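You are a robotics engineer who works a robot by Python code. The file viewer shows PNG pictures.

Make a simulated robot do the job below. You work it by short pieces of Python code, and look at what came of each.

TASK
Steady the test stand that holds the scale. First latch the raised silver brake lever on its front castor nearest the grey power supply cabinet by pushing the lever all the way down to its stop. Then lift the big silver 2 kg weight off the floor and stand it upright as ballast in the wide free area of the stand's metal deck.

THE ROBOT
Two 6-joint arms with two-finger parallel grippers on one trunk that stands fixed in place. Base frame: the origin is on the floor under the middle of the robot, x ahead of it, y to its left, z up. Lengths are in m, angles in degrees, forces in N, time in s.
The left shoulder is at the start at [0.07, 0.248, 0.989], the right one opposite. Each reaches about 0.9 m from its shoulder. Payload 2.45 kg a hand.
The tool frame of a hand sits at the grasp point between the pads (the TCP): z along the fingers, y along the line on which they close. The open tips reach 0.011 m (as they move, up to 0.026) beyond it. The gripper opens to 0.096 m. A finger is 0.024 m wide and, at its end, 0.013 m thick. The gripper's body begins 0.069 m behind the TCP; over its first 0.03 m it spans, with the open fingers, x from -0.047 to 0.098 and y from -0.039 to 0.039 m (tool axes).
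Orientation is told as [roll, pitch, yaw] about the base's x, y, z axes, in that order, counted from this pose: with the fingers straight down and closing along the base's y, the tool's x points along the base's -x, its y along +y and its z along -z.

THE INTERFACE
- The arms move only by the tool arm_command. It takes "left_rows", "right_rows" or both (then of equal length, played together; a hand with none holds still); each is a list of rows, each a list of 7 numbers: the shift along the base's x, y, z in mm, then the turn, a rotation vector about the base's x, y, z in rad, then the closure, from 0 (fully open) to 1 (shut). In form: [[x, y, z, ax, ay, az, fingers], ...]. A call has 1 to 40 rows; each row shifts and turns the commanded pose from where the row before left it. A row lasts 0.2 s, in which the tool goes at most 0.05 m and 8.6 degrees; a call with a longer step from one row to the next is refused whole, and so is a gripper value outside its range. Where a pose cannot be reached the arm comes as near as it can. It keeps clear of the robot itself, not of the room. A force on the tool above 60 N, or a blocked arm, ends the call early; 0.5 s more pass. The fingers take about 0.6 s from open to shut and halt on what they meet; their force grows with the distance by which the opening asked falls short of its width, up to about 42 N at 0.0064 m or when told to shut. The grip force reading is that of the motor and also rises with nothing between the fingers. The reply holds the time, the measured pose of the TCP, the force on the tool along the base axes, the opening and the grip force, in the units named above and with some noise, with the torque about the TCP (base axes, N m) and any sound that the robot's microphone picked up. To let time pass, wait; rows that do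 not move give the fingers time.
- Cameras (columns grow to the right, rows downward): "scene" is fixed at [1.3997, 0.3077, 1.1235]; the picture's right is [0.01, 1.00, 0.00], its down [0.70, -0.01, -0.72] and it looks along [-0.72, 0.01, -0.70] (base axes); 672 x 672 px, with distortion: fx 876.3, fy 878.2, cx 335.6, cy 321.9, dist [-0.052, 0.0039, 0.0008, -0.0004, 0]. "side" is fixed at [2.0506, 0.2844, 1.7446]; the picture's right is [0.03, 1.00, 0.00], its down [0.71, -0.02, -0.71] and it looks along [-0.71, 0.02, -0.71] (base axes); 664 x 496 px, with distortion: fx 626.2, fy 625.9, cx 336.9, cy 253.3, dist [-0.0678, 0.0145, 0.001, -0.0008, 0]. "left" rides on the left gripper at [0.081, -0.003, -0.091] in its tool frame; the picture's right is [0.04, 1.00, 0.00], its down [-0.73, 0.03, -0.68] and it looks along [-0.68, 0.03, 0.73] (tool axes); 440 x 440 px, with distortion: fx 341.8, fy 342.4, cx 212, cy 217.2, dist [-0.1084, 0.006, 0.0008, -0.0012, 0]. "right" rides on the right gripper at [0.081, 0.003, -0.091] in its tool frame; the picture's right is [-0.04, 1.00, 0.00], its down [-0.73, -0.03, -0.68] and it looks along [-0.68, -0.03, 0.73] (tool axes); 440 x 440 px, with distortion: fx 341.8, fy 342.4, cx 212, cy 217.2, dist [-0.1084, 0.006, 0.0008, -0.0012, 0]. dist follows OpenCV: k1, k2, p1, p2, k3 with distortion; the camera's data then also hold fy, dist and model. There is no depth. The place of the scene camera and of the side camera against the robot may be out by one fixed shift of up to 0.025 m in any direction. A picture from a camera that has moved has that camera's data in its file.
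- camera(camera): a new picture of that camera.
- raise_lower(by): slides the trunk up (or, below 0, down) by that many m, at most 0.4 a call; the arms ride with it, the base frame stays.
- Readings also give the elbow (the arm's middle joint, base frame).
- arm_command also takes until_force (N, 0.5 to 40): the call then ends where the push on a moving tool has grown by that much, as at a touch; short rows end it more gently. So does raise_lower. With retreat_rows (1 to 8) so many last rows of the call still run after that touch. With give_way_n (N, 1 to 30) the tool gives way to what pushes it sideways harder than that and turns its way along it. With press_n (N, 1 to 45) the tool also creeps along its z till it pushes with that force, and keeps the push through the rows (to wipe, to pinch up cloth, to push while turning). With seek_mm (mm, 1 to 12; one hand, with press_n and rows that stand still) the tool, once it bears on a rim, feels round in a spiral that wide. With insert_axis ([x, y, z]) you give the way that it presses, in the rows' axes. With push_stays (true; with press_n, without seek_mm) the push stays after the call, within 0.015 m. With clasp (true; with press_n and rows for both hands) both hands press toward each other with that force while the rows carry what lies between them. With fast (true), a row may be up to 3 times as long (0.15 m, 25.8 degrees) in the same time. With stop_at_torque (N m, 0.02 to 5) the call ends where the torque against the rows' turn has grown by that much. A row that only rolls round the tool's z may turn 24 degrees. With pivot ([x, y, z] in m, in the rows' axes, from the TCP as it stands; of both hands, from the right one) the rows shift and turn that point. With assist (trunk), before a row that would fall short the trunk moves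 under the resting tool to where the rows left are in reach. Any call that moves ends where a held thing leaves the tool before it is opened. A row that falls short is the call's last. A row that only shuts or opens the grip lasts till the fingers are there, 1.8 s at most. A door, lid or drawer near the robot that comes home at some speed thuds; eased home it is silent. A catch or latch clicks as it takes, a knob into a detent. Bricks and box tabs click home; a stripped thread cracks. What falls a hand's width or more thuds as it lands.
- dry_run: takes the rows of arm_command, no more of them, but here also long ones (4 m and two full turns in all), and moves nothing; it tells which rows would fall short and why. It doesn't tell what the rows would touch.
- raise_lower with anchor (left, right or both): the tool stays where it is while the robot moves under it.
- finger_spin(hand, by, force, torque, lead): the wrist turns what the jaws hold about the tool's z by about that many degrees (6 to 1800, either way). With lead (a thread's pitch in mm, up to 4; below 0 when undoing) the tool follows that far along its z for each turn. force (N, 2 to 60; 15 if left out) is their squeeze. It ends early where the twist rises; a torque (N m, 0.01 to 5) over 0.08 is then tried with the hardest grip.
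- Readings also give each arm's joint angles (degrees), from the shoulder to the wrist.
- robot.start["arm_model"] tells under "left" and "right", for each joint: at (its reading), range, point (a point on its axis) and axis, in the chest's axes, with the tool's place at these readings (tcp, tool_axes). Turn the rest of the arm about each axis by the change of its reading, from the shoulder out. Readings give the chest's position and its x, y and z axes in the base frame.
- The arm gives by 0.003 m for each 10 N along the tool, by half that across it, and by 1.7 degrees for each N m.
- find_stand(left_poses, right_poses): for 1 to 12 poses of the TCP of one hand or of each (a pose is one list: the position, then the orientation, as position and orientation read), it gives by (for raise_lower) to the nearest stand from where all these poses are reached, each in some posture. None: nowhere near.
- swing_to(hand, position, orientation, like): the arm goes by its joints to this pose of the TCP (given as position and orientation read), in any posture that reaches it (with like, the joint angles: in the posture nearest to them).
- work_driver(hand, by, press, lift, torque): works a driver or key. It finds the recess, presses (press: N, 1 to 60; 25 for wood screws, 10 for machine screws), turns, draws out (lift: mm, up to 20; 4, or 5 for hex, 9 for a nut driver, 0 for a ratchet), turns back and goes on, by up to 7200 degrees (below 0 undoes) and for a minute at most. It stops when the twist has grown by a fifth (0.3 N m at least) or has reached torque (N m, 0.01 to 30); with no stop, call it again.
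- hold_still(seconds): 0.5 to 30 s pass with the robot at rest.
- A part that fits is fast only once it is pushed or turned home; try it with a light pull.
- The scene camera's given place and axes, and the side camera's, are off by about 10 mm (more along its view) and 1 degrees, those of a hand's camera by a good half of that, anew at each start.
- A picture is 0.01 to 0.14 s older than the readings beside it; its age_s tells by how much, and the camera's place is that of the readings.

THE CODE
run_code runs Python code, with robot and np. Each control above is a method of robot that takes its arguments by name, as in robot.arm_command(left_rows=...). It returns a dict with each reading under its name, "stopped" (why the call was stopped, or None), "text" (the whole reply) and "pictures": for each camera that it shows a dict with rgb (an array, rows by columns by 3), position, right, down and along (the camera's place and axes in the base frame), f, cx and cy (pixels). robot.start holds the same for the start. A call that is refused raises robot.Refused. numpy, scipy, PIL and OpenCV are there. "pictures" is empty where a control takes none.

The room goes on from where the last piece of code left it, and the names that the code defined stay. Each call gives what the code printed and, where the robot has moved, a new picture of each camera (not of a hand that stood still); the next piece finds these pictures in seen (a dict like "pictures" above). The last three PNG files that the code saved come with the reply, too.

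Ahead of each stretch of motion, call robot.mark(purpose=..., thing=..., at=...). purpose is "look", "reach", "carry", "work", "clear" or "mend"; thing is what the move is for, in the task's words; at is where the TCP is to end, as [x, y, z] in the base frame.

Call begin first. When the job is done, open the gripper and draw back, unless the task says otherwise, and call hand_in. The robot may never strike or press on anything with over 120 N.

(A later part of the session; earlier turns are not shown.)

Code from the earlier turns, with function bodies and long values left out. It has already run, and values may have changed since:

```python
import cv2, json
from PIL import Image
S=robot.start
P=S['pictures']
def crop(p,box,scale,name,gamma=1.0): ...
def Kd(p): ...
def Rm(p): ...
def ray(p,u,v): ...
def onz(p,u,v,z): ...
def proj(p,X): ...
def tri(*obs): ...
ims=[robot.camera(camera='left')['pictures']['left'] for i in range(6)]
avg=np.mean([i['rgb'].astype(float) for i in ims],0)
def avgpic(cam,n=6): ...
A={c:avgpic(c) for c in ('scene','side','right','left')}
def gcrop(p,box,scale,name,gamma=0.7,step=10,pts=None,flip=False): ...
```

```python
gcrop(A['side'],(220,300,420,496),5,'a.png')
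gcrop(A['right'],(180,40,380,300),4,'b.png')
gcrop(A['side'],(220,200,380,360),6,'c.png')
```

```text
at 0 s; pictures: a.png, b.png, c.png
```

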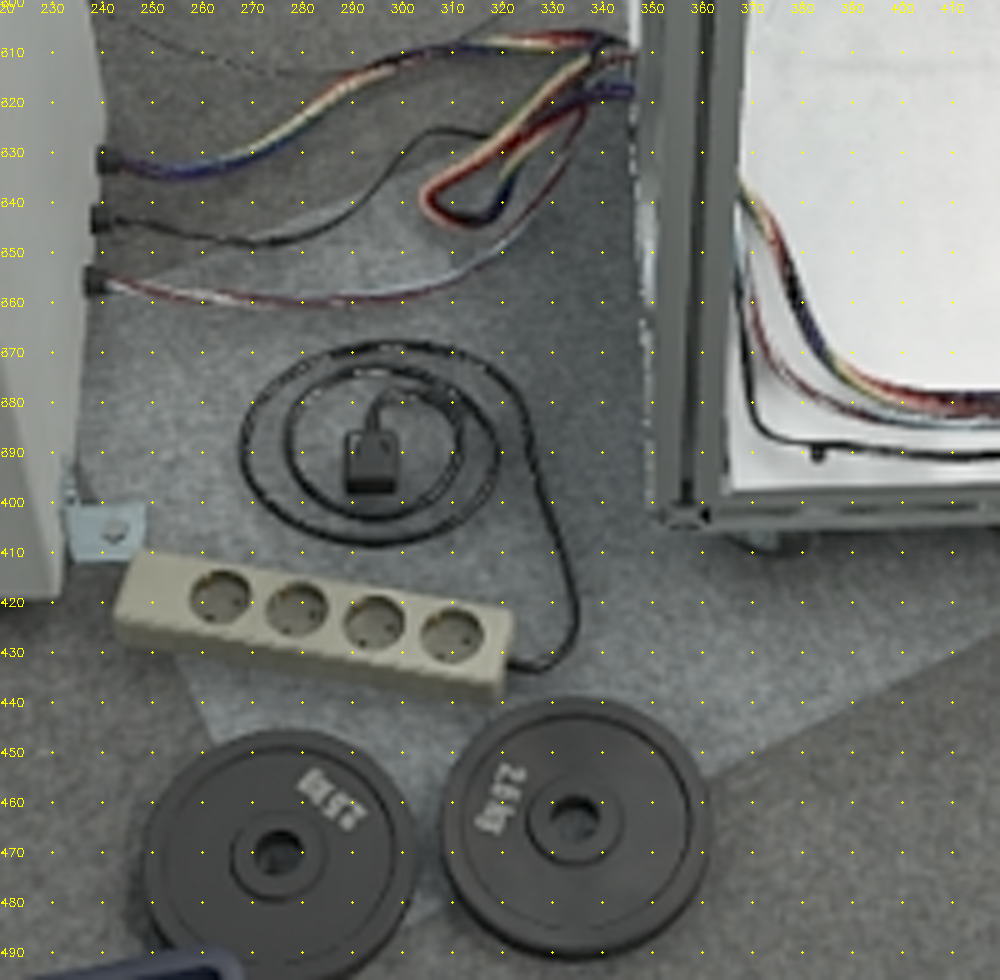

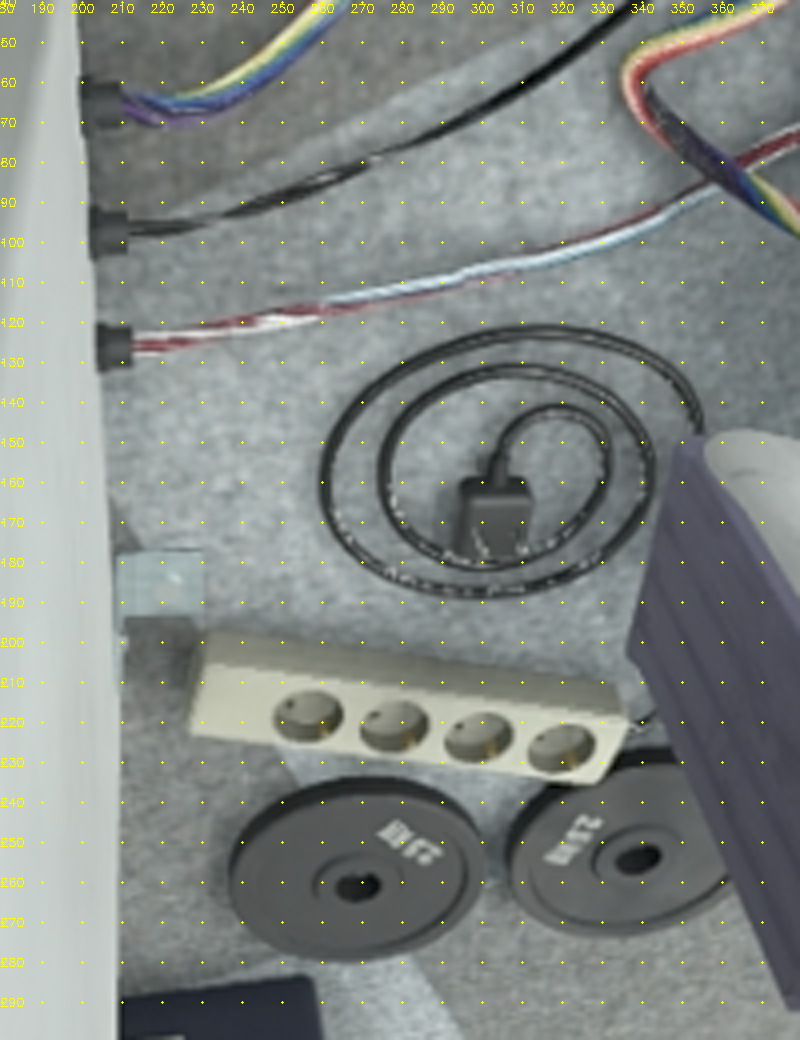

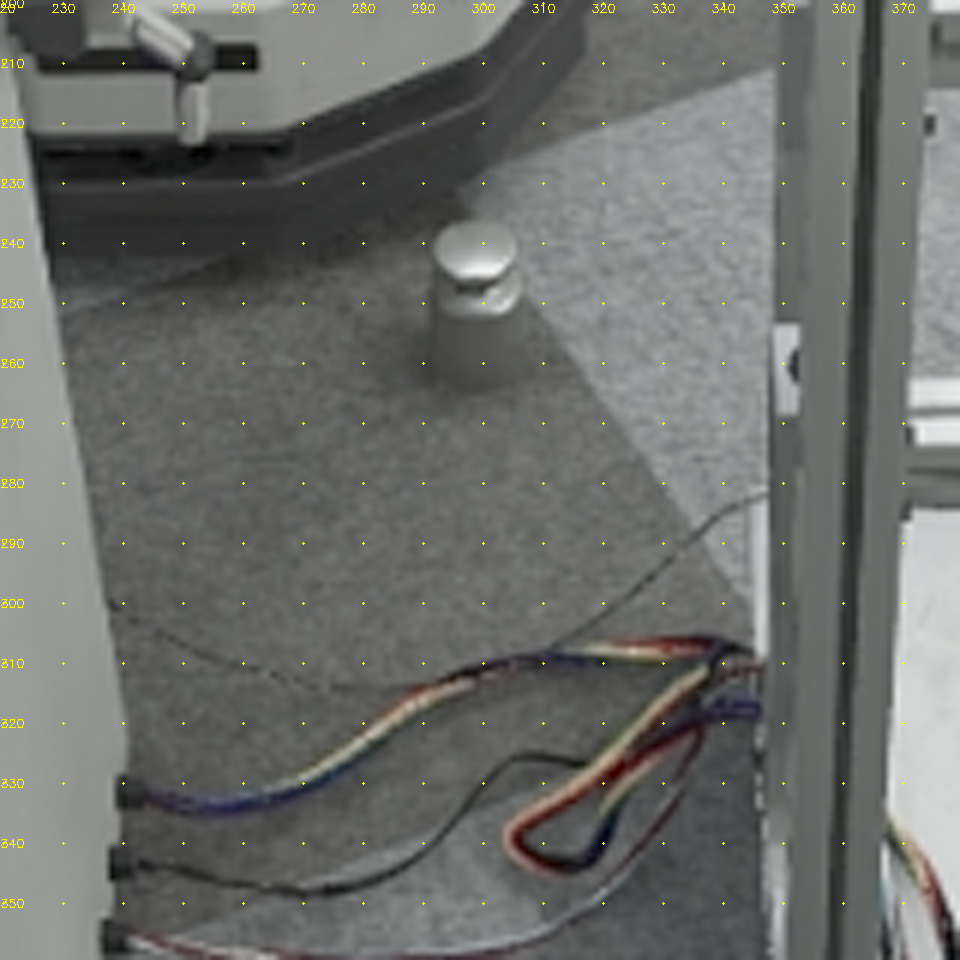

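```python
from scipy.optimize import least_squares
from scipy.spatial.transform import Rotation as Rot
V={'scene':('scene',A['scene']),'side':('side',A['side']),'L0':('left',A['left']),'R0':('right',A['right'])}
F={
 's1':{'L0':(104.7,311),'R0':(256.3,218.3),'side':(263.5,418.7)},
 's2':{'L0':(121.7,313.2),'R0':(278,221),'side':(279,421.3)},
 's3':{'L0':(138.8,315.4),'R0':(299,223.7),'side':(294.5,424)},
 's4':{'L0':(155.7,317.6),'R0':(319.7,226.4),'side':(310,426.5)},
 'p1':{'L0':(128.2,333.4),'R0':(269,261.2),'side':(275.4,470)},
 'p2':{'L0':(182.3,332.4),'R0':(339,254.3),'side':(334.5,463.3)},
 'bolt':{'L0':(76.5,286.5),'R0':(222,185),'side':(242.5,405.5)},
 'g1':{'R0':(209.5,66),'side':(243.3,331.8),'scene':(116.5,545.8)},
 'g2':{'R0':(211,96.5),'side':(242,343.5),'scene':(110.5,577.5)},
 'g3':{'R0':(212.3,126),'side':(240.7,355.6),'scene':(103.7,611)},
 'wt':{'L0':(71,51),'scene':(258,329.6),'side':(298.6,241.3)},
 'corner':{'L0':(196.3,237.5),'scene':(359.7,425.7)},
 'scr':{'L0':(234.6,357.8),'side':(383.2,390)},
 'bend':{'L0':(135.5,222),'R0':(337.5,57),'scene':(263,564),'side':(305.3,339)},
 'ft':{'scene':(117,282),'side':(251.5,223)},
}
KN={'ft':(np.array([0.6256,0.0225+0.0545,0.4779-0.011]),0.004)}
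KZ={'bolt':(0.008,0.004),'bend':(0.008,0.004)}
def corr(p,x):
    q=dict(p); R=Rm(p); q['position']=np.array(p['position'])+R.T@x[:3]
    R2=Rot.from_rotvec(x[3:6]).as_matrix()@R
    q['right'],q['down'],q['along']=R2; return q
cams=['scene','side','left','right']
def BA(verbose=True):
    global CX,X3,C
    names=list(F)
    X0=[tri(*[(V[v][1],*uv) for v,uv in F[n].items()])[0] for n in names]
    def res(x):
        cx={c:x[6*i:6*i+6] for i,c in enumerate(cams)}
        Cc={v:corr(p,cx[c]) for v,(c,p) in V.items()}
        r=[]
        for c in cams:
            s=(0.018,0.015) if c in('scene','side') else (0.004,0.008)
            r+=list(cx[c][:3]/s[0])+list(cx[c][3:]/s[1])
        for i,n in enumerate(names):
            X=x[24+3*i:27+3*i]
            for v,uv in F[n].items(): r+=list((proj(Cc[v],X)[0]-uv)/0.6)
            if n in KN: r+=list((X-KN[n][0])/KN[n][1])
            if n in KZ: r.append((X[2]-KZ[n][0])/KZ[n][1])
        return np.array(r)
    s=least_squares(res,np.r_[np.zeros(24),np.ravel(X0)],loss='soft_l1',x_scale=0.01)
    x=s.x; CX={c:x[6*i:6*i+6] for i,c in enumerate(cams)}
    C={v:corr(p,CX[c]) for v,(c,p) in V.items()}
    X3={n:x[24+3*i:27+3*i] for i,n in enumerate(names)}
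    if verbose:
        for c in cams: print(c,np.round(CX[c][:3]*1000,1),np.round(np.degrees(CX[c][3:]),2))
        for n in names: print(n,np.round(X3[n],4),{v:round(float(np.linalg.norm(proj(C[v],X3[n])[0]-uv)),1) for v,uv in F[n].items()})
BA()
def curve3(pa,ca,pb,cb):
    cb=np.array(cb,float); t=np.linspace(0,len(cb)-1,400); cbd=np.c_[np.interp(t,range(len(cb)),cb[:,0]),np.interp(t,range(len(cb)),cb[:,1])]
    out=[]
    for u,v in ca:
        r=[tri((pa,u,v),(pb,*q)) for q in cbd]; i=np.argmin([e[1][0] for e in r]); out.append(r[i][0]); print((u,v),np.round(cbd[i]),r[i])
    return np.array(out)
print('thin wire')
wire=curve3(C['L0'],[(80,184.5),(105,185.5),(130,191.5),(150,202),(170,222),(180,234),(190,242.5),(197,244.5)],C['scene'],[(96,461),(120,477),(150,489),(180,497),(210,500),(240,498),(260,494),(280,487),(300,475),(320,460),(340,442),(350,435),(364,429.5)])
print('lever',tri((C['L0'],192,264),(C['scene'],352,522)),tri((C['L0'],181,250),(C['scene'],337,510)))
```

```text
scene [ 10.2 -10.6   7.9] [-0.49  0.03  0.08]
side [-0.2 -5.9 26.9] [-0.05 -0.17  0.36]
left [ 1.2  0.2 -3.4] [ 0.61  0.15 -0.06]
right [0.6 1.  0.4] [-0.1   0.14  0.03]
s1 [1.0389 0.1007 0.0375] {'L0': 0.3, 'R0': 0.2, 'side': 0.1}
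s2 [1.0485 0.1476 0.0372] {'L0': 0.1, 'R0': 0.1, 'side': 0.1}
s3 [1.0585 0.1944 0.0367] {'L0': 0.0, 'R0': 0.0, 'side': 0.1}
s4 [1.0681 0.2414 0.0369] {'L0': 0.1, 'R0': 0.1, 'side': 0.0}
p1 [1.1979 0.1417 0.0216] {'L0': 0.3, 'R0': 0.3, 'side': 0.1}
p2 [1.1807 0.3129 0.0215] {'L0': 0.2, 'R0': 0.2, 'side': 0.1}
bolt [0.9719 0.0294 0.0061] {'L0': 0.1, 'R0': 0.3, 'side': 0.3}
g1 [0.7147 0.0163 0.0515] {'R0': 0.2, 'side': 0.2, 'scene': 0.2}
g2 [0.7633 0.0161 0.0498] {'R0': 0.1, 'side': 0.2, 'scene': 0.0}
g3 [0.8139 0.016  0.0515] {'R0': 0.1, 'side': 0.3, 'scene': 0.0}
wt [0.3324 0.1983 0.102 ] {'L0': 0.0, 'scene': 0.1, 'side': 0.2}
corner [0.5946 0.3595 0.1668] {'L0': 0.3, 'scene': 0.3}
scr [1.0293 0.4569 0.1682] {'L0': 0.1, 'side': 0.1}
bend [0.7185 0.2211 0.0085] {'L0': 0.4, 'R0': 0.1, 'scene': 0.4, 'side': 0.8}
ft [0.6277 0.0745 0.466 ] {'scene': 0.1, 'side': 0.2}
thin wire
(80, 184.5) [204. 499.] (array([0.6123, 0.1258, 0.0166]), [0.0001, 0.0001])
(105, 185.5) [237. 498.] (array([0.6119, 0.1763, 0.0186]), [0.0003, 0.0003])
(130, 191.5) [271. 490.] (array([0.6107, 0.2283, 0.0366]), [0.0002, 0.0002])
(150, 202) [299. 476.] (array([0.6079, 0.2713, 0.0688]), [0.0001, 0.0001])
(170, 222) [326. 455.] (array([0.6084, 0.312 , 0.119 ]), [0.0002, 0.0002])
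(180, 234) [340. 442.] (array([0.6081, 0.3315, 0.1471]), [0.0001, 0.0001])
(190, 242.5) [352. 434.] (array([0.6084, 0.3489, 0.1653]), [0.0001, 0.0001])
(197, 244.5) [360. 431.] (array([0.6071, 0.3602, 0.1704]), [0.0001, 0.0001])
lever (array([0.7214, 0.3482, 0.1183]), [0.0014, 0.0014]) (array([0.6942, 0.3275, 0.1068]), [0.0006, 0.0006])
at 0 s; pictures: none, as the robot has not moved
```

```python
print('black');blk=curve3(C['L0'],[(155,204),(170,212),(178,230),(181,250),(185,266),(192,283),(198,293)],C['scene'],[(240,558),(255,537),(270,530),(300,532),(315,532),(330,524),(336,513),(342,502),(350,495),(358,497),(364,502)])
print('redwhite');rw=curve3(C['L0'],[(165,234),(175,238),(180,255),(183,270),(190,286),(197,298)],C['scene'],[(240,616),(280,603),(300,587),(320,562),(332,540),(340,520),(347,509),(355,505),(364,504)])
print('rainbow');rb=curve3(C['L0'],[(145,232),(156,245),(160,263),(170,278),(180,290),(195,299)],C['scene'],[(266,570),(280,578),(293,576),(300,562),(308,545),(320,533),(335,526),(350,523),(364,526)])
print('cab floor corner',onz(C['R0'],197,22,0),onz(C['scene'],114,521,0),onz(C['side'],240.5,324,0),onz(C['side'],232,419,0),onz(C['side'],134,420,0))
for z in (0.4,0.45,0.5,0.55): print(z,onz(C['side'],217,204,z),onz(C['side'],115,204,z),onz(C['side'],201,304,z),onz(C['side'],84,303,z),onz(C['scene'],14,222,z))
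print('scale feet',onz(C['side'],474,350,0.166),onz(C['side'],453,292,0.166),onz(C['scene'],630,470,0.166))
print('upright base',onz(C['L0'],195,305,0.166),onz(C['L0'],216,308,0.166))
print('deck cable',[np.round(onz(C['L0'],*q,0.17),3) for q in [(210,303),(222,313),(233,332),(240,348),(260,353),(320,355)]])
gcrop(A['side'],(70,120,290,320),4.5,'a.png')
gcrop(A['scene'],(0,100,200,320),4.5,'b.png')
gcrop(A['left'],(190,190,440,390),4,'c.png',flip=True)
```

```text
black
(155, 204) [297. 532.] (array([0.6652, 0.2686, 0.0086]), [0.0, 0.0])
(170, 212) [319. 530.] (array([0.6722, 0.3008, 0.0241]), [0.0001, 0.0001])
(178, 230) [332. 521.] (array([0.6833, 0.3196, 0.0641]), [0.0, 0.0])
(181, 250) [338. 510.] (array([0.6937, 0.3282, 0.1072]), [0.0, 0.0])
(185, 266) [345. 499.] (array([0.7003, 0.3375, 0.1405]), [0.0, 0.0])
(192, 283) [356. 497.] (array([0.7151, 0.3517, 0.1679]), [0.0, 0.0])
(198, 293) [364. 502.] (array([0.7311, 0.3622, 0.1785]), [0.0009, 0.0009])
redwhite
(165, 234) [308. 577.] (array([0.7451, 0.2854, 0.0168]), [0.0001, 0.0001])
(175, 238) [326. 552.] (array([0.7235, 0.3109, 0.0483]), [0.0, 0.0])
(180, 255) [336. 531.] (array([0.7211, 0.3248, 0.0965]), [0.0, 0.0])
(183, 270) [342. 517.] (array([0.7232, 0.3328, 0.1322]), [0.0, 0.0])
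(190, 286) [353. 506.] (array([0.7279, 0.3478, 0.1656]), [0.0, 0.0])
(197, 298) [364. 504.] (array([0.7383, 0.3612, 0.1847]), [0.0003, 0.0003])
rainbow
(145, 232) [277. 576.] (array([0.742 , 0.2414, 0.0154]), [0.0, 0.0])
(156, 245) [295. 573.] (array([0.7528, 0.2681, 0.0431]), [0.0, 0.0])
(160, 263) [304. 553.] (array([0.753 , 0.2822, 0.0925]), [0.0, 0.0])
(170, 278) [322. 532.] (array([0.747 , 0.3067, 0.1343]), [0.0001, 0.0001])
(180, 290) [338. 525.] (array([0.7525, 0.3279, 0.1581]), [0.0, 0.0])
(195, 299) [361. 525.] (array([0.7618, 0.3573, 0.1716]), [0.0001, 0.0001])
cab floor corner [ 0.6633523  -0.00106385  0.        ] [ 0.63931565 -0.00890865  0.        ] [ 6.40581806e-01 -4.68542820e-03 -2.22044605e-16] [ 1.0162925  -0.00134447  0.        ] [ 1.01525666 -0.306138    0.        ]
0.4 [ 0.46028338 -0.05532168  0.4       ] [ 0.45201646 -0.39161076  0.4       ] [ 0.88817975 -0.05352004  0.4       ] [ 0.87846195 -0.38363984  0.4       ] [ 0.42489565 -0.11413033  0.4       ]
0.45 [ 0.51920974 -0.04252853  0.45      ] [ 0.51125366 -0.36617299  0.45      ] [ 0.93101701 -0.04079463  0.45      ] [ 0.9216646  -0.35850177  0.45      ] [ 0.4911782  -0.08434953  0.45      ]
0.5 [ 0.5781361  -0.02973538  0.5       ] [ 0.57049086 -0.34073521  0.5       ] [ 0.97385427 -0.02806922  0.5       ] [ 0.96486725 -0.3333637   0.5       ] [ 0.55746076 -0.05456873  0.5       ]
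0.55 [ 0.63706246 -0.01694222  0.55      ] [ 0.62972806 -0.31529743  0.55      ] [ 1.01669153 -0.01534381  0.55      ] [ 1.00806991 -0.30822564  0.55      ] [ 0.62374332 -0.02478793  0.55      ]
scale feet [0.8922102  0.74868019 0.166     ] [0.65319613 0.72100335 0.166     ] [0.67533183 0.72460653 0.166     ]
upright base [0.79188785 0.35721624 0.166     ] [0.80141193 0.39967282 0.166     ]
deck cable [array([0.777, 0.387, 0.17 ]), array([0.813, 0.412, 0.17 ]), array([0.892, 0.441, 0.17 ]), array([0.971, 0.465, 0.17 ]), array([0.997, 0.516, 0.17 ]), array([1.01 , 0.671, 0.17 ])]
at 0 s; pictures: a.png, b.png, c.png
```

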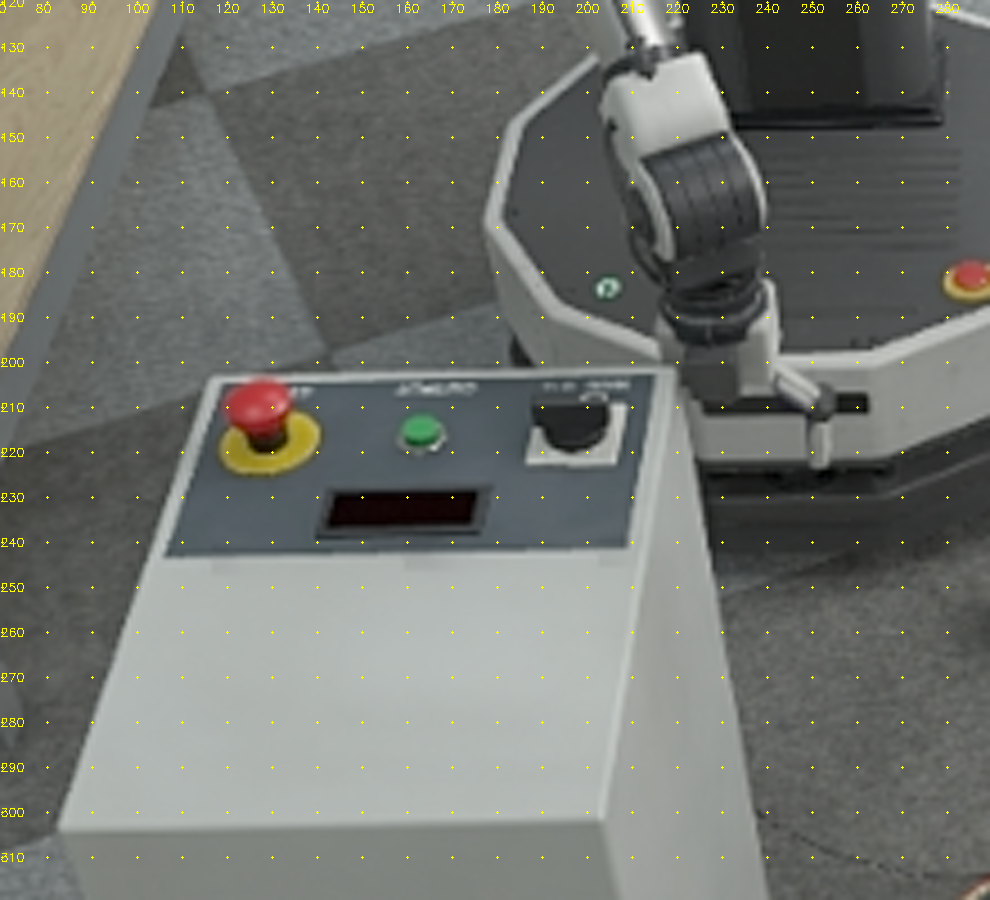

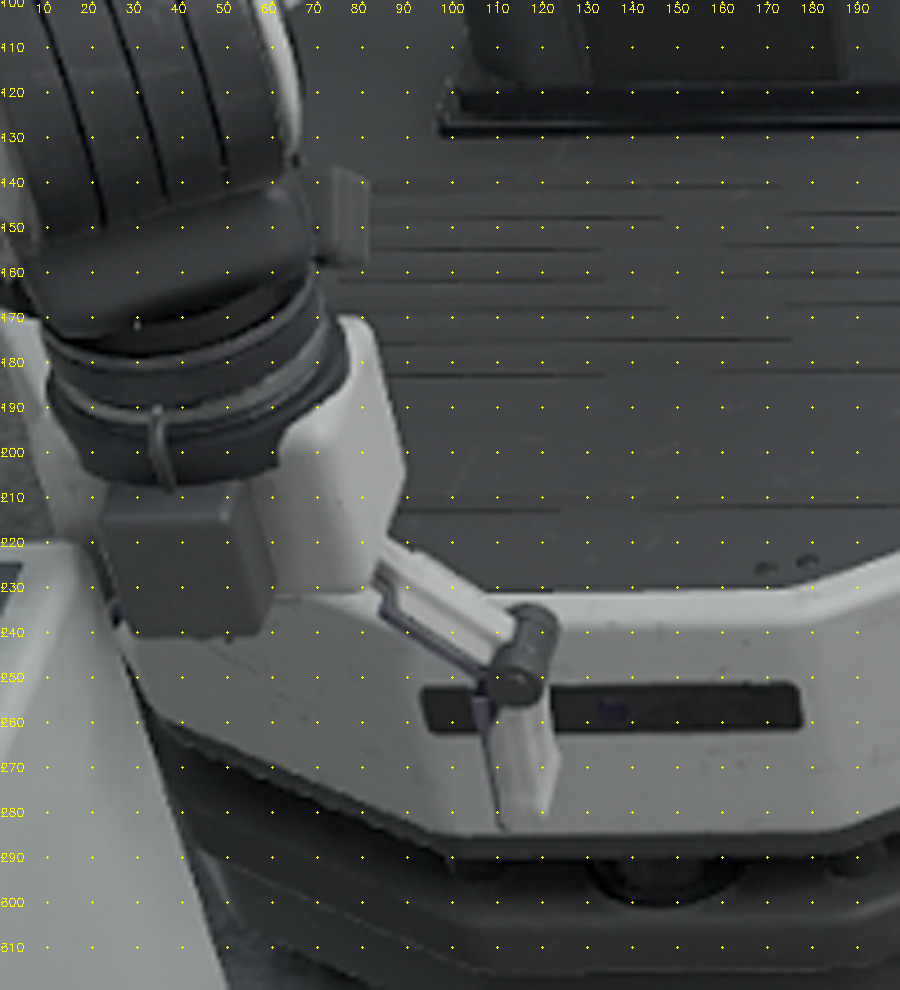

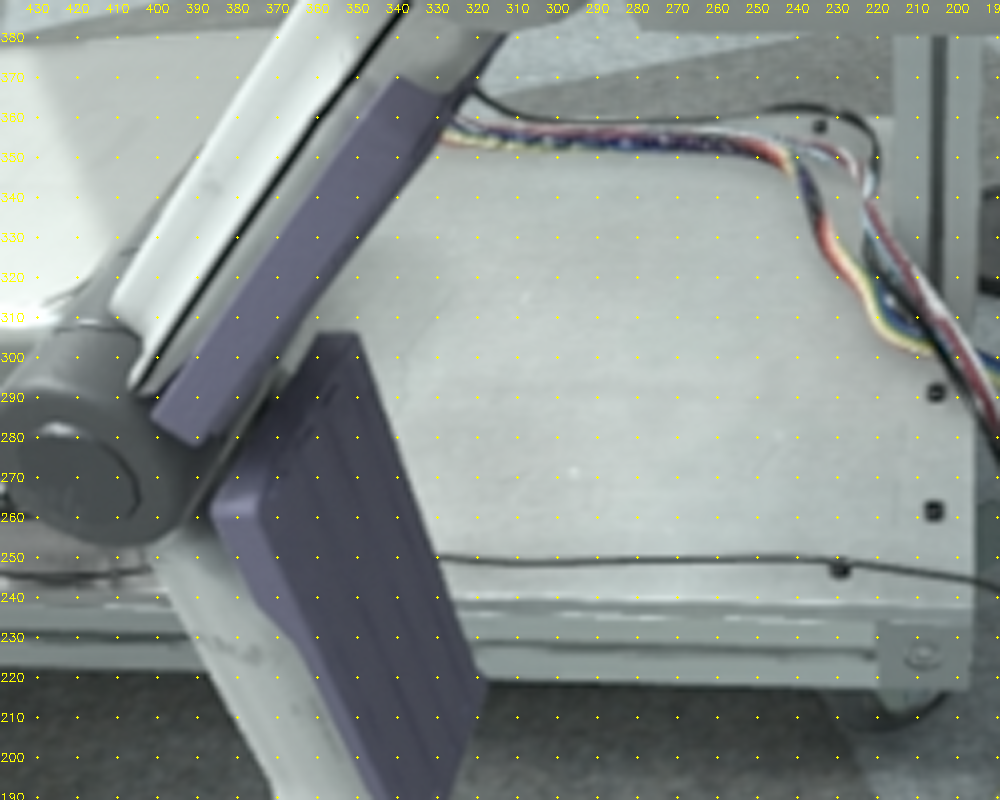

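```python
R0=np.diag([-1.,1,-1])
def Rof(o): return Rot.from_euler('xyz',o,degrees=True).as_matrix()@R0
def oof(R): return Rot.from_matrix(R@R0.T).as_euler('xyz',degrees=True)
AM=S['arm_model']; CH=np.array(S['chest axes']).T; CP=np.array(S['chest position'])
def fk(h,q,dz=0):
    m=AM[h]; R=np.eye(3); t=np.zeros(3); pts=[]
    for i in range(7):
        p=np.array(m['point'][i]); a=np.array(m['axis'][i]); pts.append(R@p+t)
        if np.linalg.norm(a)<.5: continue
        Ri=Rot.from_rotvec(a/np.linalg.norm(a)*np.radians(q[i]-m['at'][i])).as_matrix()
        t=R@(p-Ri@p)+t; R=R@Ri
    pts.append(R@np.array(m['tcp'])+t)
    pts=np.array(pts)@CH.T+CP+[0,0,dz]
    return pts,CH@R@np.array(m['tool_axes']).T
def ik(h,p,R,dz,q0):
    rg=np.array(AM[h]['range'],float); idx=[0,1,3,4,5,6]
    def f(x):
        q=np.zeros(7);q[idx]=x; pts,Rr=fk(h,q,dz)
        return np.r_[(pts[-1]-p)*10,Rot.from_matrix(Rr@R.T).as_rotvec()]
    s=least_squares(f,np.clip(np.array(q0,float)[idx],rg[idx,0]+.1,rg[idx,1]-.1),bounds=(rg[idx,0],rg[idx,1]))
    q=np.zeros(7);q[idx]=s.x
    return q,np.linalg.norm(s.fun)
np.set_printoptions(precision=3,suppress=True,linewidth=170)
for dz in (-0.36,-0.40,-0.45):
    print('dz',dz)
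    for nm,p,o in [('lev',[0.68,0.335,0.085],[0,-30,45]),('lev',[0.68,0.335,0.085],[0,-30,60]),('lev',[0.68,0.335,0.085],[0,-40,55]),('w',[0.332,0.198,0.065],[0,0,0]),('w',[0.332,0.198,0.065],[0,0,-60]),('w',[0.332,0.198,0.065],[0,-20,-60]),('wup',[0.332,0.198,0.3],[0,0,-60]),('deck',[0.71,0.55,0.23],[0,0,0]),('deck',[0.73,0.55,0.23],[0,-20,10])]:
        q,e=ik('left',p,Rof(o),dz,[80,10,0,60,0,0,0]); pts,_=fk('left',q,dz)
        print(nm,o,np.round(q),round(e,3),'elbow',pts[3],'wrist',pts[5])
    for p in ([0.50,-0.05,0.478+dz+0.3],[0.45,-0.15,0.478+dz+0.25],[0.48,-0.1,0.478+dz+0.15]):
        q,e=ik('right',p,Rof([0,0,0]),dz,S['right_joint angles']); pts,_=fk('right',q,dz); print('R',p,np.round(q),round(e,3),pts[3])
print('base top',tri((C['scene'],231,197),(C['side'],286,183)))
for z in (0.18,0.22,0.26): print(z,[onz(C['scene'],*q,z)[:2] for q in [(185,232),(262,198),(298,160),(300,120),(90,233)]],onz(C['scene'],160,125,z))
print('base bottom',[onz(C['scene'],*q,0.02)[:2] for q in [(110,332),(190,331),(255,305),(300,265)]])
print('crossbar',tri((C['scene'],460,401),(C['side'],372,263)),tri((C['scene'],490,158),(C['side'],376,189)))
for x in (0.75,0.79,0.83):
    for c,u,v in (('scene',500,401),('side',400,262.5),('scene',520,158),('side',400,189)):
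        o,r=ray(C[c],u,v);print(x,c,o+r*(x-o[0])/r[0])
```

```text
dz -0.36
lev [0, -30, 45] [ 78.   1.   0.  50. 106.  21. -67.] 0.0 elbow [0.431 0.256 0.522] wrist [0.607 0.262 0.264]
lev [0, -30, 60] [ 75.  -0.   0.  40. 124.  32. -72.] 0.0 elbow [0.424 0.246 0.501] wrist [0.628 0.245 0.264]
lev [0, -40, 55] [ 74.  -2.   0.  45.  97.  33. -50.] 0.0 elbow [0.423 0.235 0.498] wrist [0.604 0.226 0.243]
w [0, 0, 0] [ 85. -10.   0. 110.   2.  25.   8.] 0.0 elbow [0.436 0.185 0.566] wrist [0.332 0.198 0.272]
w [0, 0, -60] [ 85. -10.   0. 110.   2.  25. -52.] 0.0 elbow [0.436 0.185 0.566] wrist [0.332 0.198 0.272]
w [0, -20, -60] [ 81.   2.   0. 113. -26.  45. -42.] 0.0 elbow [0.435 0.263 0.539] wrist [0.297 0.259 0.259]
wup [0, 0, -60] [ 126.  -20.    0.  138.  128.  -15. -172.] 0.088 elbow [0.373 0.117 0.811] wrist [0.349 0.19  0.507]
deck [0, 0, 0] [ 77.  24.   0.  10.   6. -58. -26.] 0.204 elbow [0.397 0.402 0.523] wrist [0.668 0.53  0.436]
deck [0, -20, 10] [ 78.  25.   0.  14.  14. -46. -21.] 0.0 elbow [0.395 0.407 0.526] wrist [0.66  0.538 0.424]
R [0.5, -0.05, 0.418] [136. -23.   0. 101.  47. -47. -21.] 0.325 [ 0.334 -0.102  0.854]
R [0.45, -0.15, 0.368] [136. -23.   0. 121.  53. -22. -35.] 0.019 [ 0.33  -0.102  0.858]
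R [0.48, -0.1, 0.268] [119. -23.   0. 106.  56. -20. -34.] 0.115 [ 0.388 -0.102  0.767]
dz -0.4
lev [0, -30, 45] [ 86.   2.   0.  59. 100.  20. -61.] 0.0 elbow [0.442 0.257 0.529] wrist [0.607 0.262 0.264]
lev [0, -30, 60] [ 83.  -0.   0.  51. 119.  30. -66.] 0.0 elbow [0.439 0.246 0.513] wrist [0.628 0.245 0.264]
lev [0, -40, 55] [ 82.  -2.   0.  56.  93.  33. -44.] 0.0 elbow [0.437 0.234 0.508] wrist [0.604 0.226 0.243]
w [0, 0, 0] [ 91. -11.   0. 117.  -0.  26.  11.] 0.0 elbow [0.439 0.176 0.565] wrist [0.332 0.198 0.272]
w [0, 0, -60] [ 91. -11.   0. 117.  -0.  26. -49.] 0.0 elbow [0.439 0.177 0.565] wrist [0.332 0.198 0.272]
w [0, -20, -60] [  90.    5.    0.  108.  105.  -22. -172.] 0.372 elbow [0.444 0.282 0.558] wrist [0.375 0.275 0.253]
wup [0, 0, -60] [ 134.  -21.    0.  143.  126.  -17. -172.] 0.019 elbow [0.345 0.115 0.809] wrist [0.335 0.196 0.507]
deck [0, 0, 0] [ 81.  25.   0.  10.   4. -64. -26.] 0.157 elbow [0.402 0.404 0.505] wrist [0.678 0.535 0.436]
deck [0, -20, 10] [ 90.  26.   0.  31.   8. -40. -22.] 0.0 elbow [0.407 0.413 0.558] wrist [0.66  0.538 0.424]
R [0.5, -0.05, 0.37799999999999995] [136. -23.   0. 101.  47. -47. -21.] 0.325 [ 0.334 -0.102  0.814]
R [0.45, -0.15, 0.32799999999999996] [136. -23.   0. 121.  53. -22. -35.] 0.019 [ 0.33  -0.102  0.818]
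R [0.48, -0.1, 0.22799999999999995] [119. -23.   0. 106.  56. -20. -34.] 0.115 [ 0.388 -0.102  0.727]
dz -0.45
lev [0, -30, 45] [ 94.   2.   0.  68.  97.  20. -58.] 0.0 elbow [0.446 0.258 0.532] wrist [0.607 0.262 0.264]
lev [0, -30, 60] [ 92.  -0.   0.  62. 117.  29. -63.] 0.0 elbow [0.446 0.246 0.518] wrist [0.628 0.245 0.264]
lev [0, -40, 55] [ 91.  -2.   0.  66.  91.  33. -41.] 0.0 elbow [0.445 0.232 0.513] wrist [0.604 0.226 0.243]
w [0, 0, 0] [ 99. -13.   0. 125.  -4.  26.  17.] 0.0 elbow [0.436 0.165 0.565] wrist [0.332 0.198 0.272]
w [0, 0, -60] [ 99. -13.   0. 125.  -4.  26. -43.] 0.0 elbow [0.436 0.165 0.565] wrist [0.332 0.198 0.272]
w [0, -20, -60] [  98.    5.    0.  116.  105.  -20. -172.] 0.376 elbow [0.444 0.283 0.559] wrist [0.376 0.272 0.254]
wup [0, 0, -60] [ 144.  -21.    0.  144.   89.  -17. -137.] 0.04 elbow [0.3   0.113 0.805] wrist [0.341 0.196 0.506]
deck [0, 0, 0] [ 86.  25.   0.  10.   2. -70. -25.] 0.115 elbow [0.406 0.407 0.483] wrist [0.686 0.539 0.436]
deck [0, -20, 10] [ 99.  27.   0.  39.   3. -40. -20.] 0.0 elbow [0.405 0.419 0.559] wrist [0.66  0.538 0.424]
R [0.5, -0.05, 0.32799999999999996] [136. -23.   0. 101.  47. -47. -21.] 0.325 [ 0.334 -0.102  0.764]
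R [0.45, -0.15, 0.27799999999999997] [136. -23.   0. 121.  53. -22. -35.] 0.019 [ 0.33  -0.102  0.768]
R [0.48, -0.1, 0.17799999999999996] [119. -23.   0. 106.  56. -20. -34.] 0.115 [ 0.388 -0.102  0.677]
base top (array([0.202, 0.157, 0.279]), [0.0009, 0.0009])
0.18 [array([0.166, 0.066]), array([0.067, 0.195]), array([-0.058,  0.259]), array([-0.207,  0.26 ]), array([ 0.167, -0.102])] [-0.191 -0.028  0.18 ]
0.22 [array([0.218, 0.076]), array([0.122, 0.201]), array([0.003, 0.261]), array([-0.14 ,  0.262]), array([ 0.219, -0.084])] [-0.125 -0.013  0.22 ]
0.26 [array([0.27 , 0.087]), array([0.178, 0.206]), array([0.064, 0.264]), array([-0.072,  0.265]), array([ 0.27 , -0.066])] [-0.058  0.001  0.26 ]
base bottom [array([ 0.252, -0.079]), array([0.251, 0.066]), array([0.182, 0.179]), array([0.067, 0.261])]
crossbar (array([0.978, 0.408, 0.652]), [0.0046, 0.0046]) (array([0.928, 0.413, 0.831]), [0.0052, 0.0052])
0.75 scene [0.75  0.506 0.396]
0.75 side [0.75  0.514 0.411]
0.75 scene [0.75  0.482 0.71 ]
0.75 side [0.75  0.493 0.689]
0.79 scene [0.79  0.494 0.441]
0.79 side [0.79  0.507 0.453]
0.79 scene [0.79  0.472 0.736]
0.79 side [0.79  0.486 0.722]
0.83 scene [0.83  0.482 0.487]
0.83 side [0.83  0.5   0.494]
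0.83 scene [0.83  0.462 0.763]
0.83 side [0.83  0.48  0.754]
at 0 s; pictures: none, as the robot has not moved
```

```python
from scipy.spatial.transform import Slerp
from math import comb
last=S
def pose(h): return np.array(last[h+'_position'],float),Rof(last[h+'_orientation'])
def bez(pts,s):
    n=len(pts)-1; return sum(comb(n,i)*s**i*(1-s)**(n-i)*np.array(p,float) for i,p in enumerate(pts))
def sm(t): t=np.clip(t,0,1); return t*t*(3-2*t)
def path(h,ctrl,o,g0,g1,n,rwin=(0,1),gwin=(0,1),start=None):
    p0,Ra=start or pose(h); Rb=Rof(o) if o is not None else Ra
    sl=Slerp([0,1],Rot.from_matrix([Ra,Rb])); out=[(p0,Ra,g0)]
    for i in range(1,n+1):
        t=i/n
        out.append((bez([p0]+list(ctrl),sm(t)),sl(sm((t-rwin[0])/(rwin[1]-rwin[0]))).as_matrix(),g0+(g1-g0)*np.clip((t-gwin[0])/(gwin[1]-gwin[0]),0,1)))
    return out
def rows(pa):
    r=[[*((b[0]-a[0])*1000),*Rot.from_matrix(b[1]@a[1].T).as_rotvec(),b[2]] for a,b in zip(pa[:-1],pa[1:])]
    r=np.array(r); print('max step',np.linalg.norm(r[:,:3],axis=1).max().round(1),np.degrees(np.linalg.norm(r[:,3:6],axis=1).max()).round(1))
    return r.tolist()
def chk(h,pa,dz,every=2):
    q=last[h+'_joint angles']
    for i,(p,R,g) in enumerate(pa):
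        q,e=ik(h,p,R,dz,q)
        if i%every==0 or i==len(pa)-1:
            pts,_=fk(h,q,dz); print(i,p,np.round(q),round(e,3),'el',pts[3],'wr',pts[5])
    return q
pr=path('right',[[0.50,0.0225,0.50],[0.45,-0.11,0.56]],[0,-35,70],0,0,20,rwin=(0.2,1))
pl=path('left',[[0.53,0.28,0.33]],[0,-22,45],0,1,20,gwin=(0.3,0.9))
chk('right',pr,0);q=chk('left',pl,0)
for dz in (-0.1,-0.2,-0.3,-0.39):
    q,e=ik('left',pl[-1][0],pl[-1][1],dz,q);print(dz,np.round(q),e)
print(robot.dry_run(left_rows=rows(pl),right_rows=rows(pr))['text'])
```

```text
0 [0.626 0.022 0.478] [ 64. -23.   0.   5. -11. -61.  26.] 0.01 el [ 0.366 -0.102  0.807] wr [0.626 0.02  0.684]
2 [0.619 0.022 0.479] [ 62. -23.   0.   2. -10. -64.  25.] 0.031 el [ 0.361 -0.102  0.801] wr [0.625 0.02  0.685]
4 [0.6   0.021 0.483] [ 62. -23.   0.   2.  -9. -68.  25.] 0.113 el [ 0.362 -0.102  0.801] wr [0.626 0.02  0.686]
6 [0.575 0.016 0.489] [ 62. -23.   0.   2.  -7. -73.  21.] 0.251 el [ 0.362 -0.102  0.801] wr [0.626 0.02  0.686]
8 [0.547 0.006 0.498] [ 62. -23.   0.   2.  -6. -80.  13.] 0.444 el [ 0.362 -0.102  0.801] wr [0.626 0.02  0.686]
10 [ 0.519 -0.011  0.509] [ 62. -23.   0.   2.  -6. -86.   2.] 0.67 el [ 0.361 -0.102  0.801] wr [0.625 0.02  0.685]
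12 [ 0.495 -0.033  0.522] [ 62. -19.   0.   2.   3. -93. -20.] 0.895 el [ 0.369 -0.126  0.797] wr [ 0.64  -0.024  0.678]
14 [ 0.475 -0.059  0.536] [ 61. -13.   0.   2.  17. -99. -48.] 1.065 el [ 0.376 -0.167  0.786] wr [ 0.654 -0.099  0.658]
16 [ 0.461 -0.084  0.548] [  59.   -6.    0.    2.   31. -105.  -74.] 1.154 el [ 0.375 -0.209  0.771] wr [ 0.652 -0.175  0.63 ]
18 [ 0.453 -0.103  0.557] [  57.   -2.    0.    2.   40. -109.  -91.] 1.184 el [ 0.369 -0.235  0.76 ] wr [ 0.642 -0.223  0.609]
20 [ 0.45 -0.11  0.56] [  57.   -1.    0.    2.   43. -111.  -97.] 1.189 el [ 0.366 -0.244  0.756] wr [ 0.638 -0.239  0.602]
0 [0.283 0.37  0.45 ] [ 87.  28.   0. 117.  -3.  30. -26.] 0.0 el [0.399 0.425 0.942] wr [0.283 0.37  0.656]
2 [0.29  0.367 0.446] [ 87.  27.   0. 116.  -3.  30. -23.] 0.0 el [0.402 0.417 0.94 ] wr [0.288 0.367 0.653]
4 [0.309 0.361 0.437] [ 86.  23.   0. 114.  -3.  30. -16.] 0.0 el [0.411 0.396 0.934] wr [0.301 0.357 0.644]
6 [0.336 0.351 0.424] [ 85.  19.   0. 110.  -2.  30.  -7.] 0.0 el [0.421 0.367 0.925] wr [0.321 0.343 0.63 ]
8 [0.37  0.338 0.408] [ 83.  14.   0. 104.   1.  29.   1.] 0.0 el [0.428 0.335 0.914] wr [0.345 0.324 0.612]
10 [0.406 0.325 0.39 ] [81.  9.  0. 97.  7. 27.  7.] 0.0 el [0.431 0.304 0.9  ] wr [0.373 0.303 0.593]
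12 [0.443 0.312 0.372] [79.  5.  0. 89. 17. 24.  8.] 0.0 el [0.43  0.278 0.884] wr [0.402 0.281 0.572]
14 [0.477 0.299 0.356] [76.  2.  0. 81. 30. 21.  5.] 0.0 el [0.426 0.258 0.866] wr [0.429 0.26  0.553]
16 [0.504 0.289 0.342] [73. -1.  0. 72. 44. 20. -4.] 0.0 el [0.419 0.243 0.848] wr [0.453 0.242 0.537]
18 [0.523 0.283 0.333] [ 70.  -2.   0.  66.  57.  19. -13.] 0.0 el [0.413 0.235 0.833] wr [0.469 0.23  0.526]
20 [0.53 0.28 0.33] [ 69.  -2.   0.  63.  63.  19. -16.] 0.0 el [0.41  0.232 0.827] wr [0.475 0.225 0.522]
-0.1 [86. -3.  0. 86. 49. 22. -1.] 1.2515525796782705e-13
-0.2 [101.  -4.   0. 101.  48.  21.   1.] 6.886809108431442e-13
-0.3 [117.  -4.   0. 112.  56.  18.  -8.] 7.204108649202523e-10
-0.39 [130.  -5.   0. 117.  82.  13. -35.] 4.7096330008854605e-14
max step 21.6 3.7
max step 17.9 7.2
right hand would fall short: row 2, 3, 4, 5, 6, 7, 8, 9 (row 2: joint 2 at its end (1 is at the shoulder); short by 0.006 m and 0.0 degrees; another posture of the arm reaches the last pose; with assist the robot looks for a place from which the rows are in reach)
at 0 s; pictures: scene, side
```

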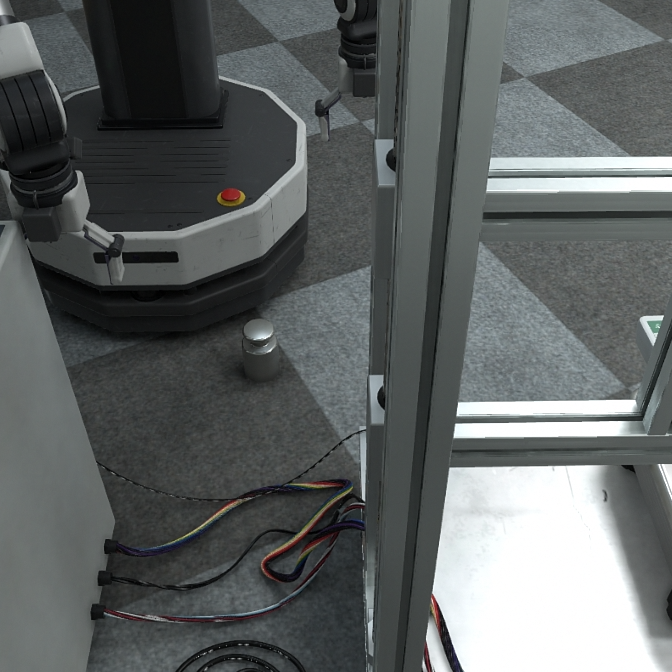

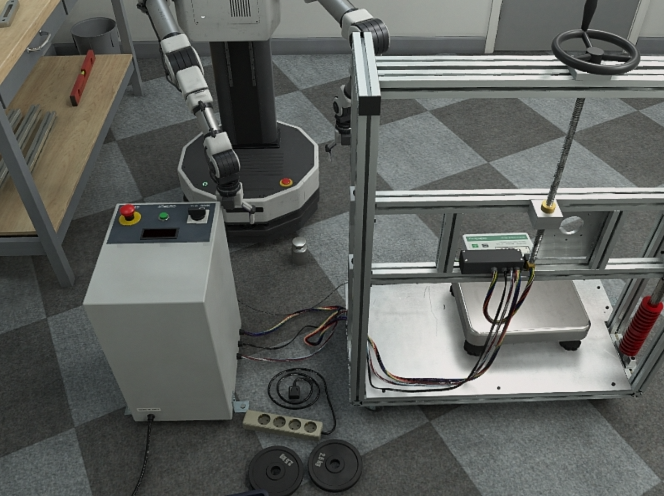

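```python
print('cab top corner',tri((C['side'],219.5,201),(C['scene'],18,220)),tri((C['side'],219.5,201),(C['scene'],18,220),(C['R0'],139,370)))
for uv in ((139,370),(160,220),(185,70)):
    o,r=ray(C['R0'],*uv); print([o+r*(x-o[0])/r[0] for x in (0.635,0.645)])
def boxpts(x,y,z,n=5):
    return np.array([[a,b,c] for a in np.linspace(*x,n) for b in np.linspace(*y,n) for c in np.linspace(*z,n)])
HO=np.vstack([boxpts((-.047,0),(-.02,.02),(-.12,-.069)),boxpts((-.025,.098),(-.039,.039),(-.12,-.069)),boxpts((-.014,.014),(-.07,.07),(-.069,.011))])
def boxd(Pn,lo,hi): return np.linalg.norm(np.maximum(0,np.maximum(np.array(lo)-Pn,Pn-np.array(hi))),axis=1).min()
p0,Ra=pose('right'); n=20; pr=[(p0,Ra,0)]
for i in range(1,n+1):
    t=i/n; s=sm(t); ax=np.array([np.sin(np.radians(70)),-np.cos(np.radians(70)),0])
    R=Rot.from_rotvec(ax*np.radians(35)*(1-(1-s)**2.2)).as_matrix()@Rot.from_euler('z',70*sm((t-.2)/.8),degrees=True).as_matrix()@R0
    pr.append((bez([p0,[0.53,0.0225,0.50],[0.45,-0.11,0.56]],s),R,0))
q=S['right_joint angles']
for i,(p,R,g) in enumerate(pr):
    q,e=ik('right',p,R,0,np.array(q)+[3,0,0,8,0,0,0])
    print(i,p,np.round(q),round(e,3),round(boxd(p+HO@R.T,[0.64,-0.31,0],[1.02,-0.008,0.56]),4))
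print(robot.dry_run(left_rows=rows(pl),right_rows=rows(pr))['text'])
```

```text
cab top corner (array([ 0.66 , -0.004,  0.58 ]), [0.0002, 0.0002]) (array([ 0.621, -0.008,  0.545]), [0.0042, 0.0138, 0.0179])
[array([0.635, 0.004, 0.53 ]), array([0.645, 0.001, 0.526])]
[array([0.635, 0.003, 0.471]), array([0.645, 0.   , 0.461])]
[array([0.635, 0.002, 0.302]), array([ 0.645, -0.   ,  0.272])]
0 [0.626 0.022 0.478] [ 64. -23.   0.   5. -11. -61.  26.] 0.01 0.0
1 [0.624 0.022 0.478] [ 62. -23.   0.   2. -11. -62.  26.] 0.008 0.0
2 [0.62  0.022 0.479] [ 62. -23.   0.   2. -10. -63.  25.] 0.038 0.0
3 [0.614 0.022 0.481] [ 62. -23.   0.   2.  -8. -64.  24.] 0.091 0.0028
4 [0.606 0.021 0.483] [ 63. -22.   0.   2.  -5. -66.  22.] 0.16 0.0006
5 [0.596 0.019 0.486] [ 63. -21.   0.   2.  -1. -68.  18.] 0.24 0.0011
6 [0.585 0.016 0.489] [ 63. -20.   0.   2.   3. -70.  13.] 0.328 0.0129
7 [0.573 0.012 0.493] [ 63. -19.   0.   2.   7. -73.   6.] 0.419 0.0255
8 [0.56  0.006 0.498] [ 62. -18.   0.   2.  12. -76.  -3.] 0.512 0.039
9 [ 0.547 -0.001  0.504] [ 62. -16.   0.   2.  17. -80. -13.] 0.602 0.0535
10 [ 0.534 -0.011  0.509] [ 62. -14.   0.   2.  22. -83. -24.] 0.689 0.0634
11 [ 0.521 -0.021  0.516] [ 61. -12.   0.   2.  27. -87. -35.] 0.771 0.07
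12 [ 0.508 -0.033  0.522] [ 60. -10.   0.   2.  31. -91. -46.] 0.848 0.0767
13 [ 0.496 -0.046  0.529] [ 60.  -8.   0.   2.  34. -95. -56.] 0.919 0.0836
14 [ 0.485 -0.059  0.536] [ 59.  -6.   0.   2.  37. -99. -66.] 0.983 0.0906
15 [ 0.475 -0.072  0.542] [  58.   -5.    0.    2.   39. -102.  -75.] 1.041 0.0974
16 [ 0.467 -0.084  0.548] [  58.   -4.    0.    2.   40. -105.  -82.] 1.091 0.1038
17 [ 0.46  -0.094  0.553] [  57.   -2.    0.    2.   41. -107.  -88.] 1.132 0.1095
18 [ 0.454 -0.103  0.557] [  57.   -2.    0.    2.   42. -109.  -93.] 1.163 0.1141
19 [ 0.451 -0.108  0.559] [  57.   -1.    0.    2.   43. -110.  -96.] 1.182 0.1171
20 [ 0.45 -0.11  0.56] [  57.   -1.    0.    2.   43. -111.  -97.] 1.189 0.1181
max step 21.6 3.7
max step 18.7 6.8
right hand would fall short: row 16, 17, 18, 19 (row 16: joint 6 at its end (1 is at the shoulder); short by 0.012 m and 4.0 degrees; another posture of the arm reaches the last pose; with assist the robot looks for a place from which the rows are in reach)
at 0 s; pictures: scene, side
```

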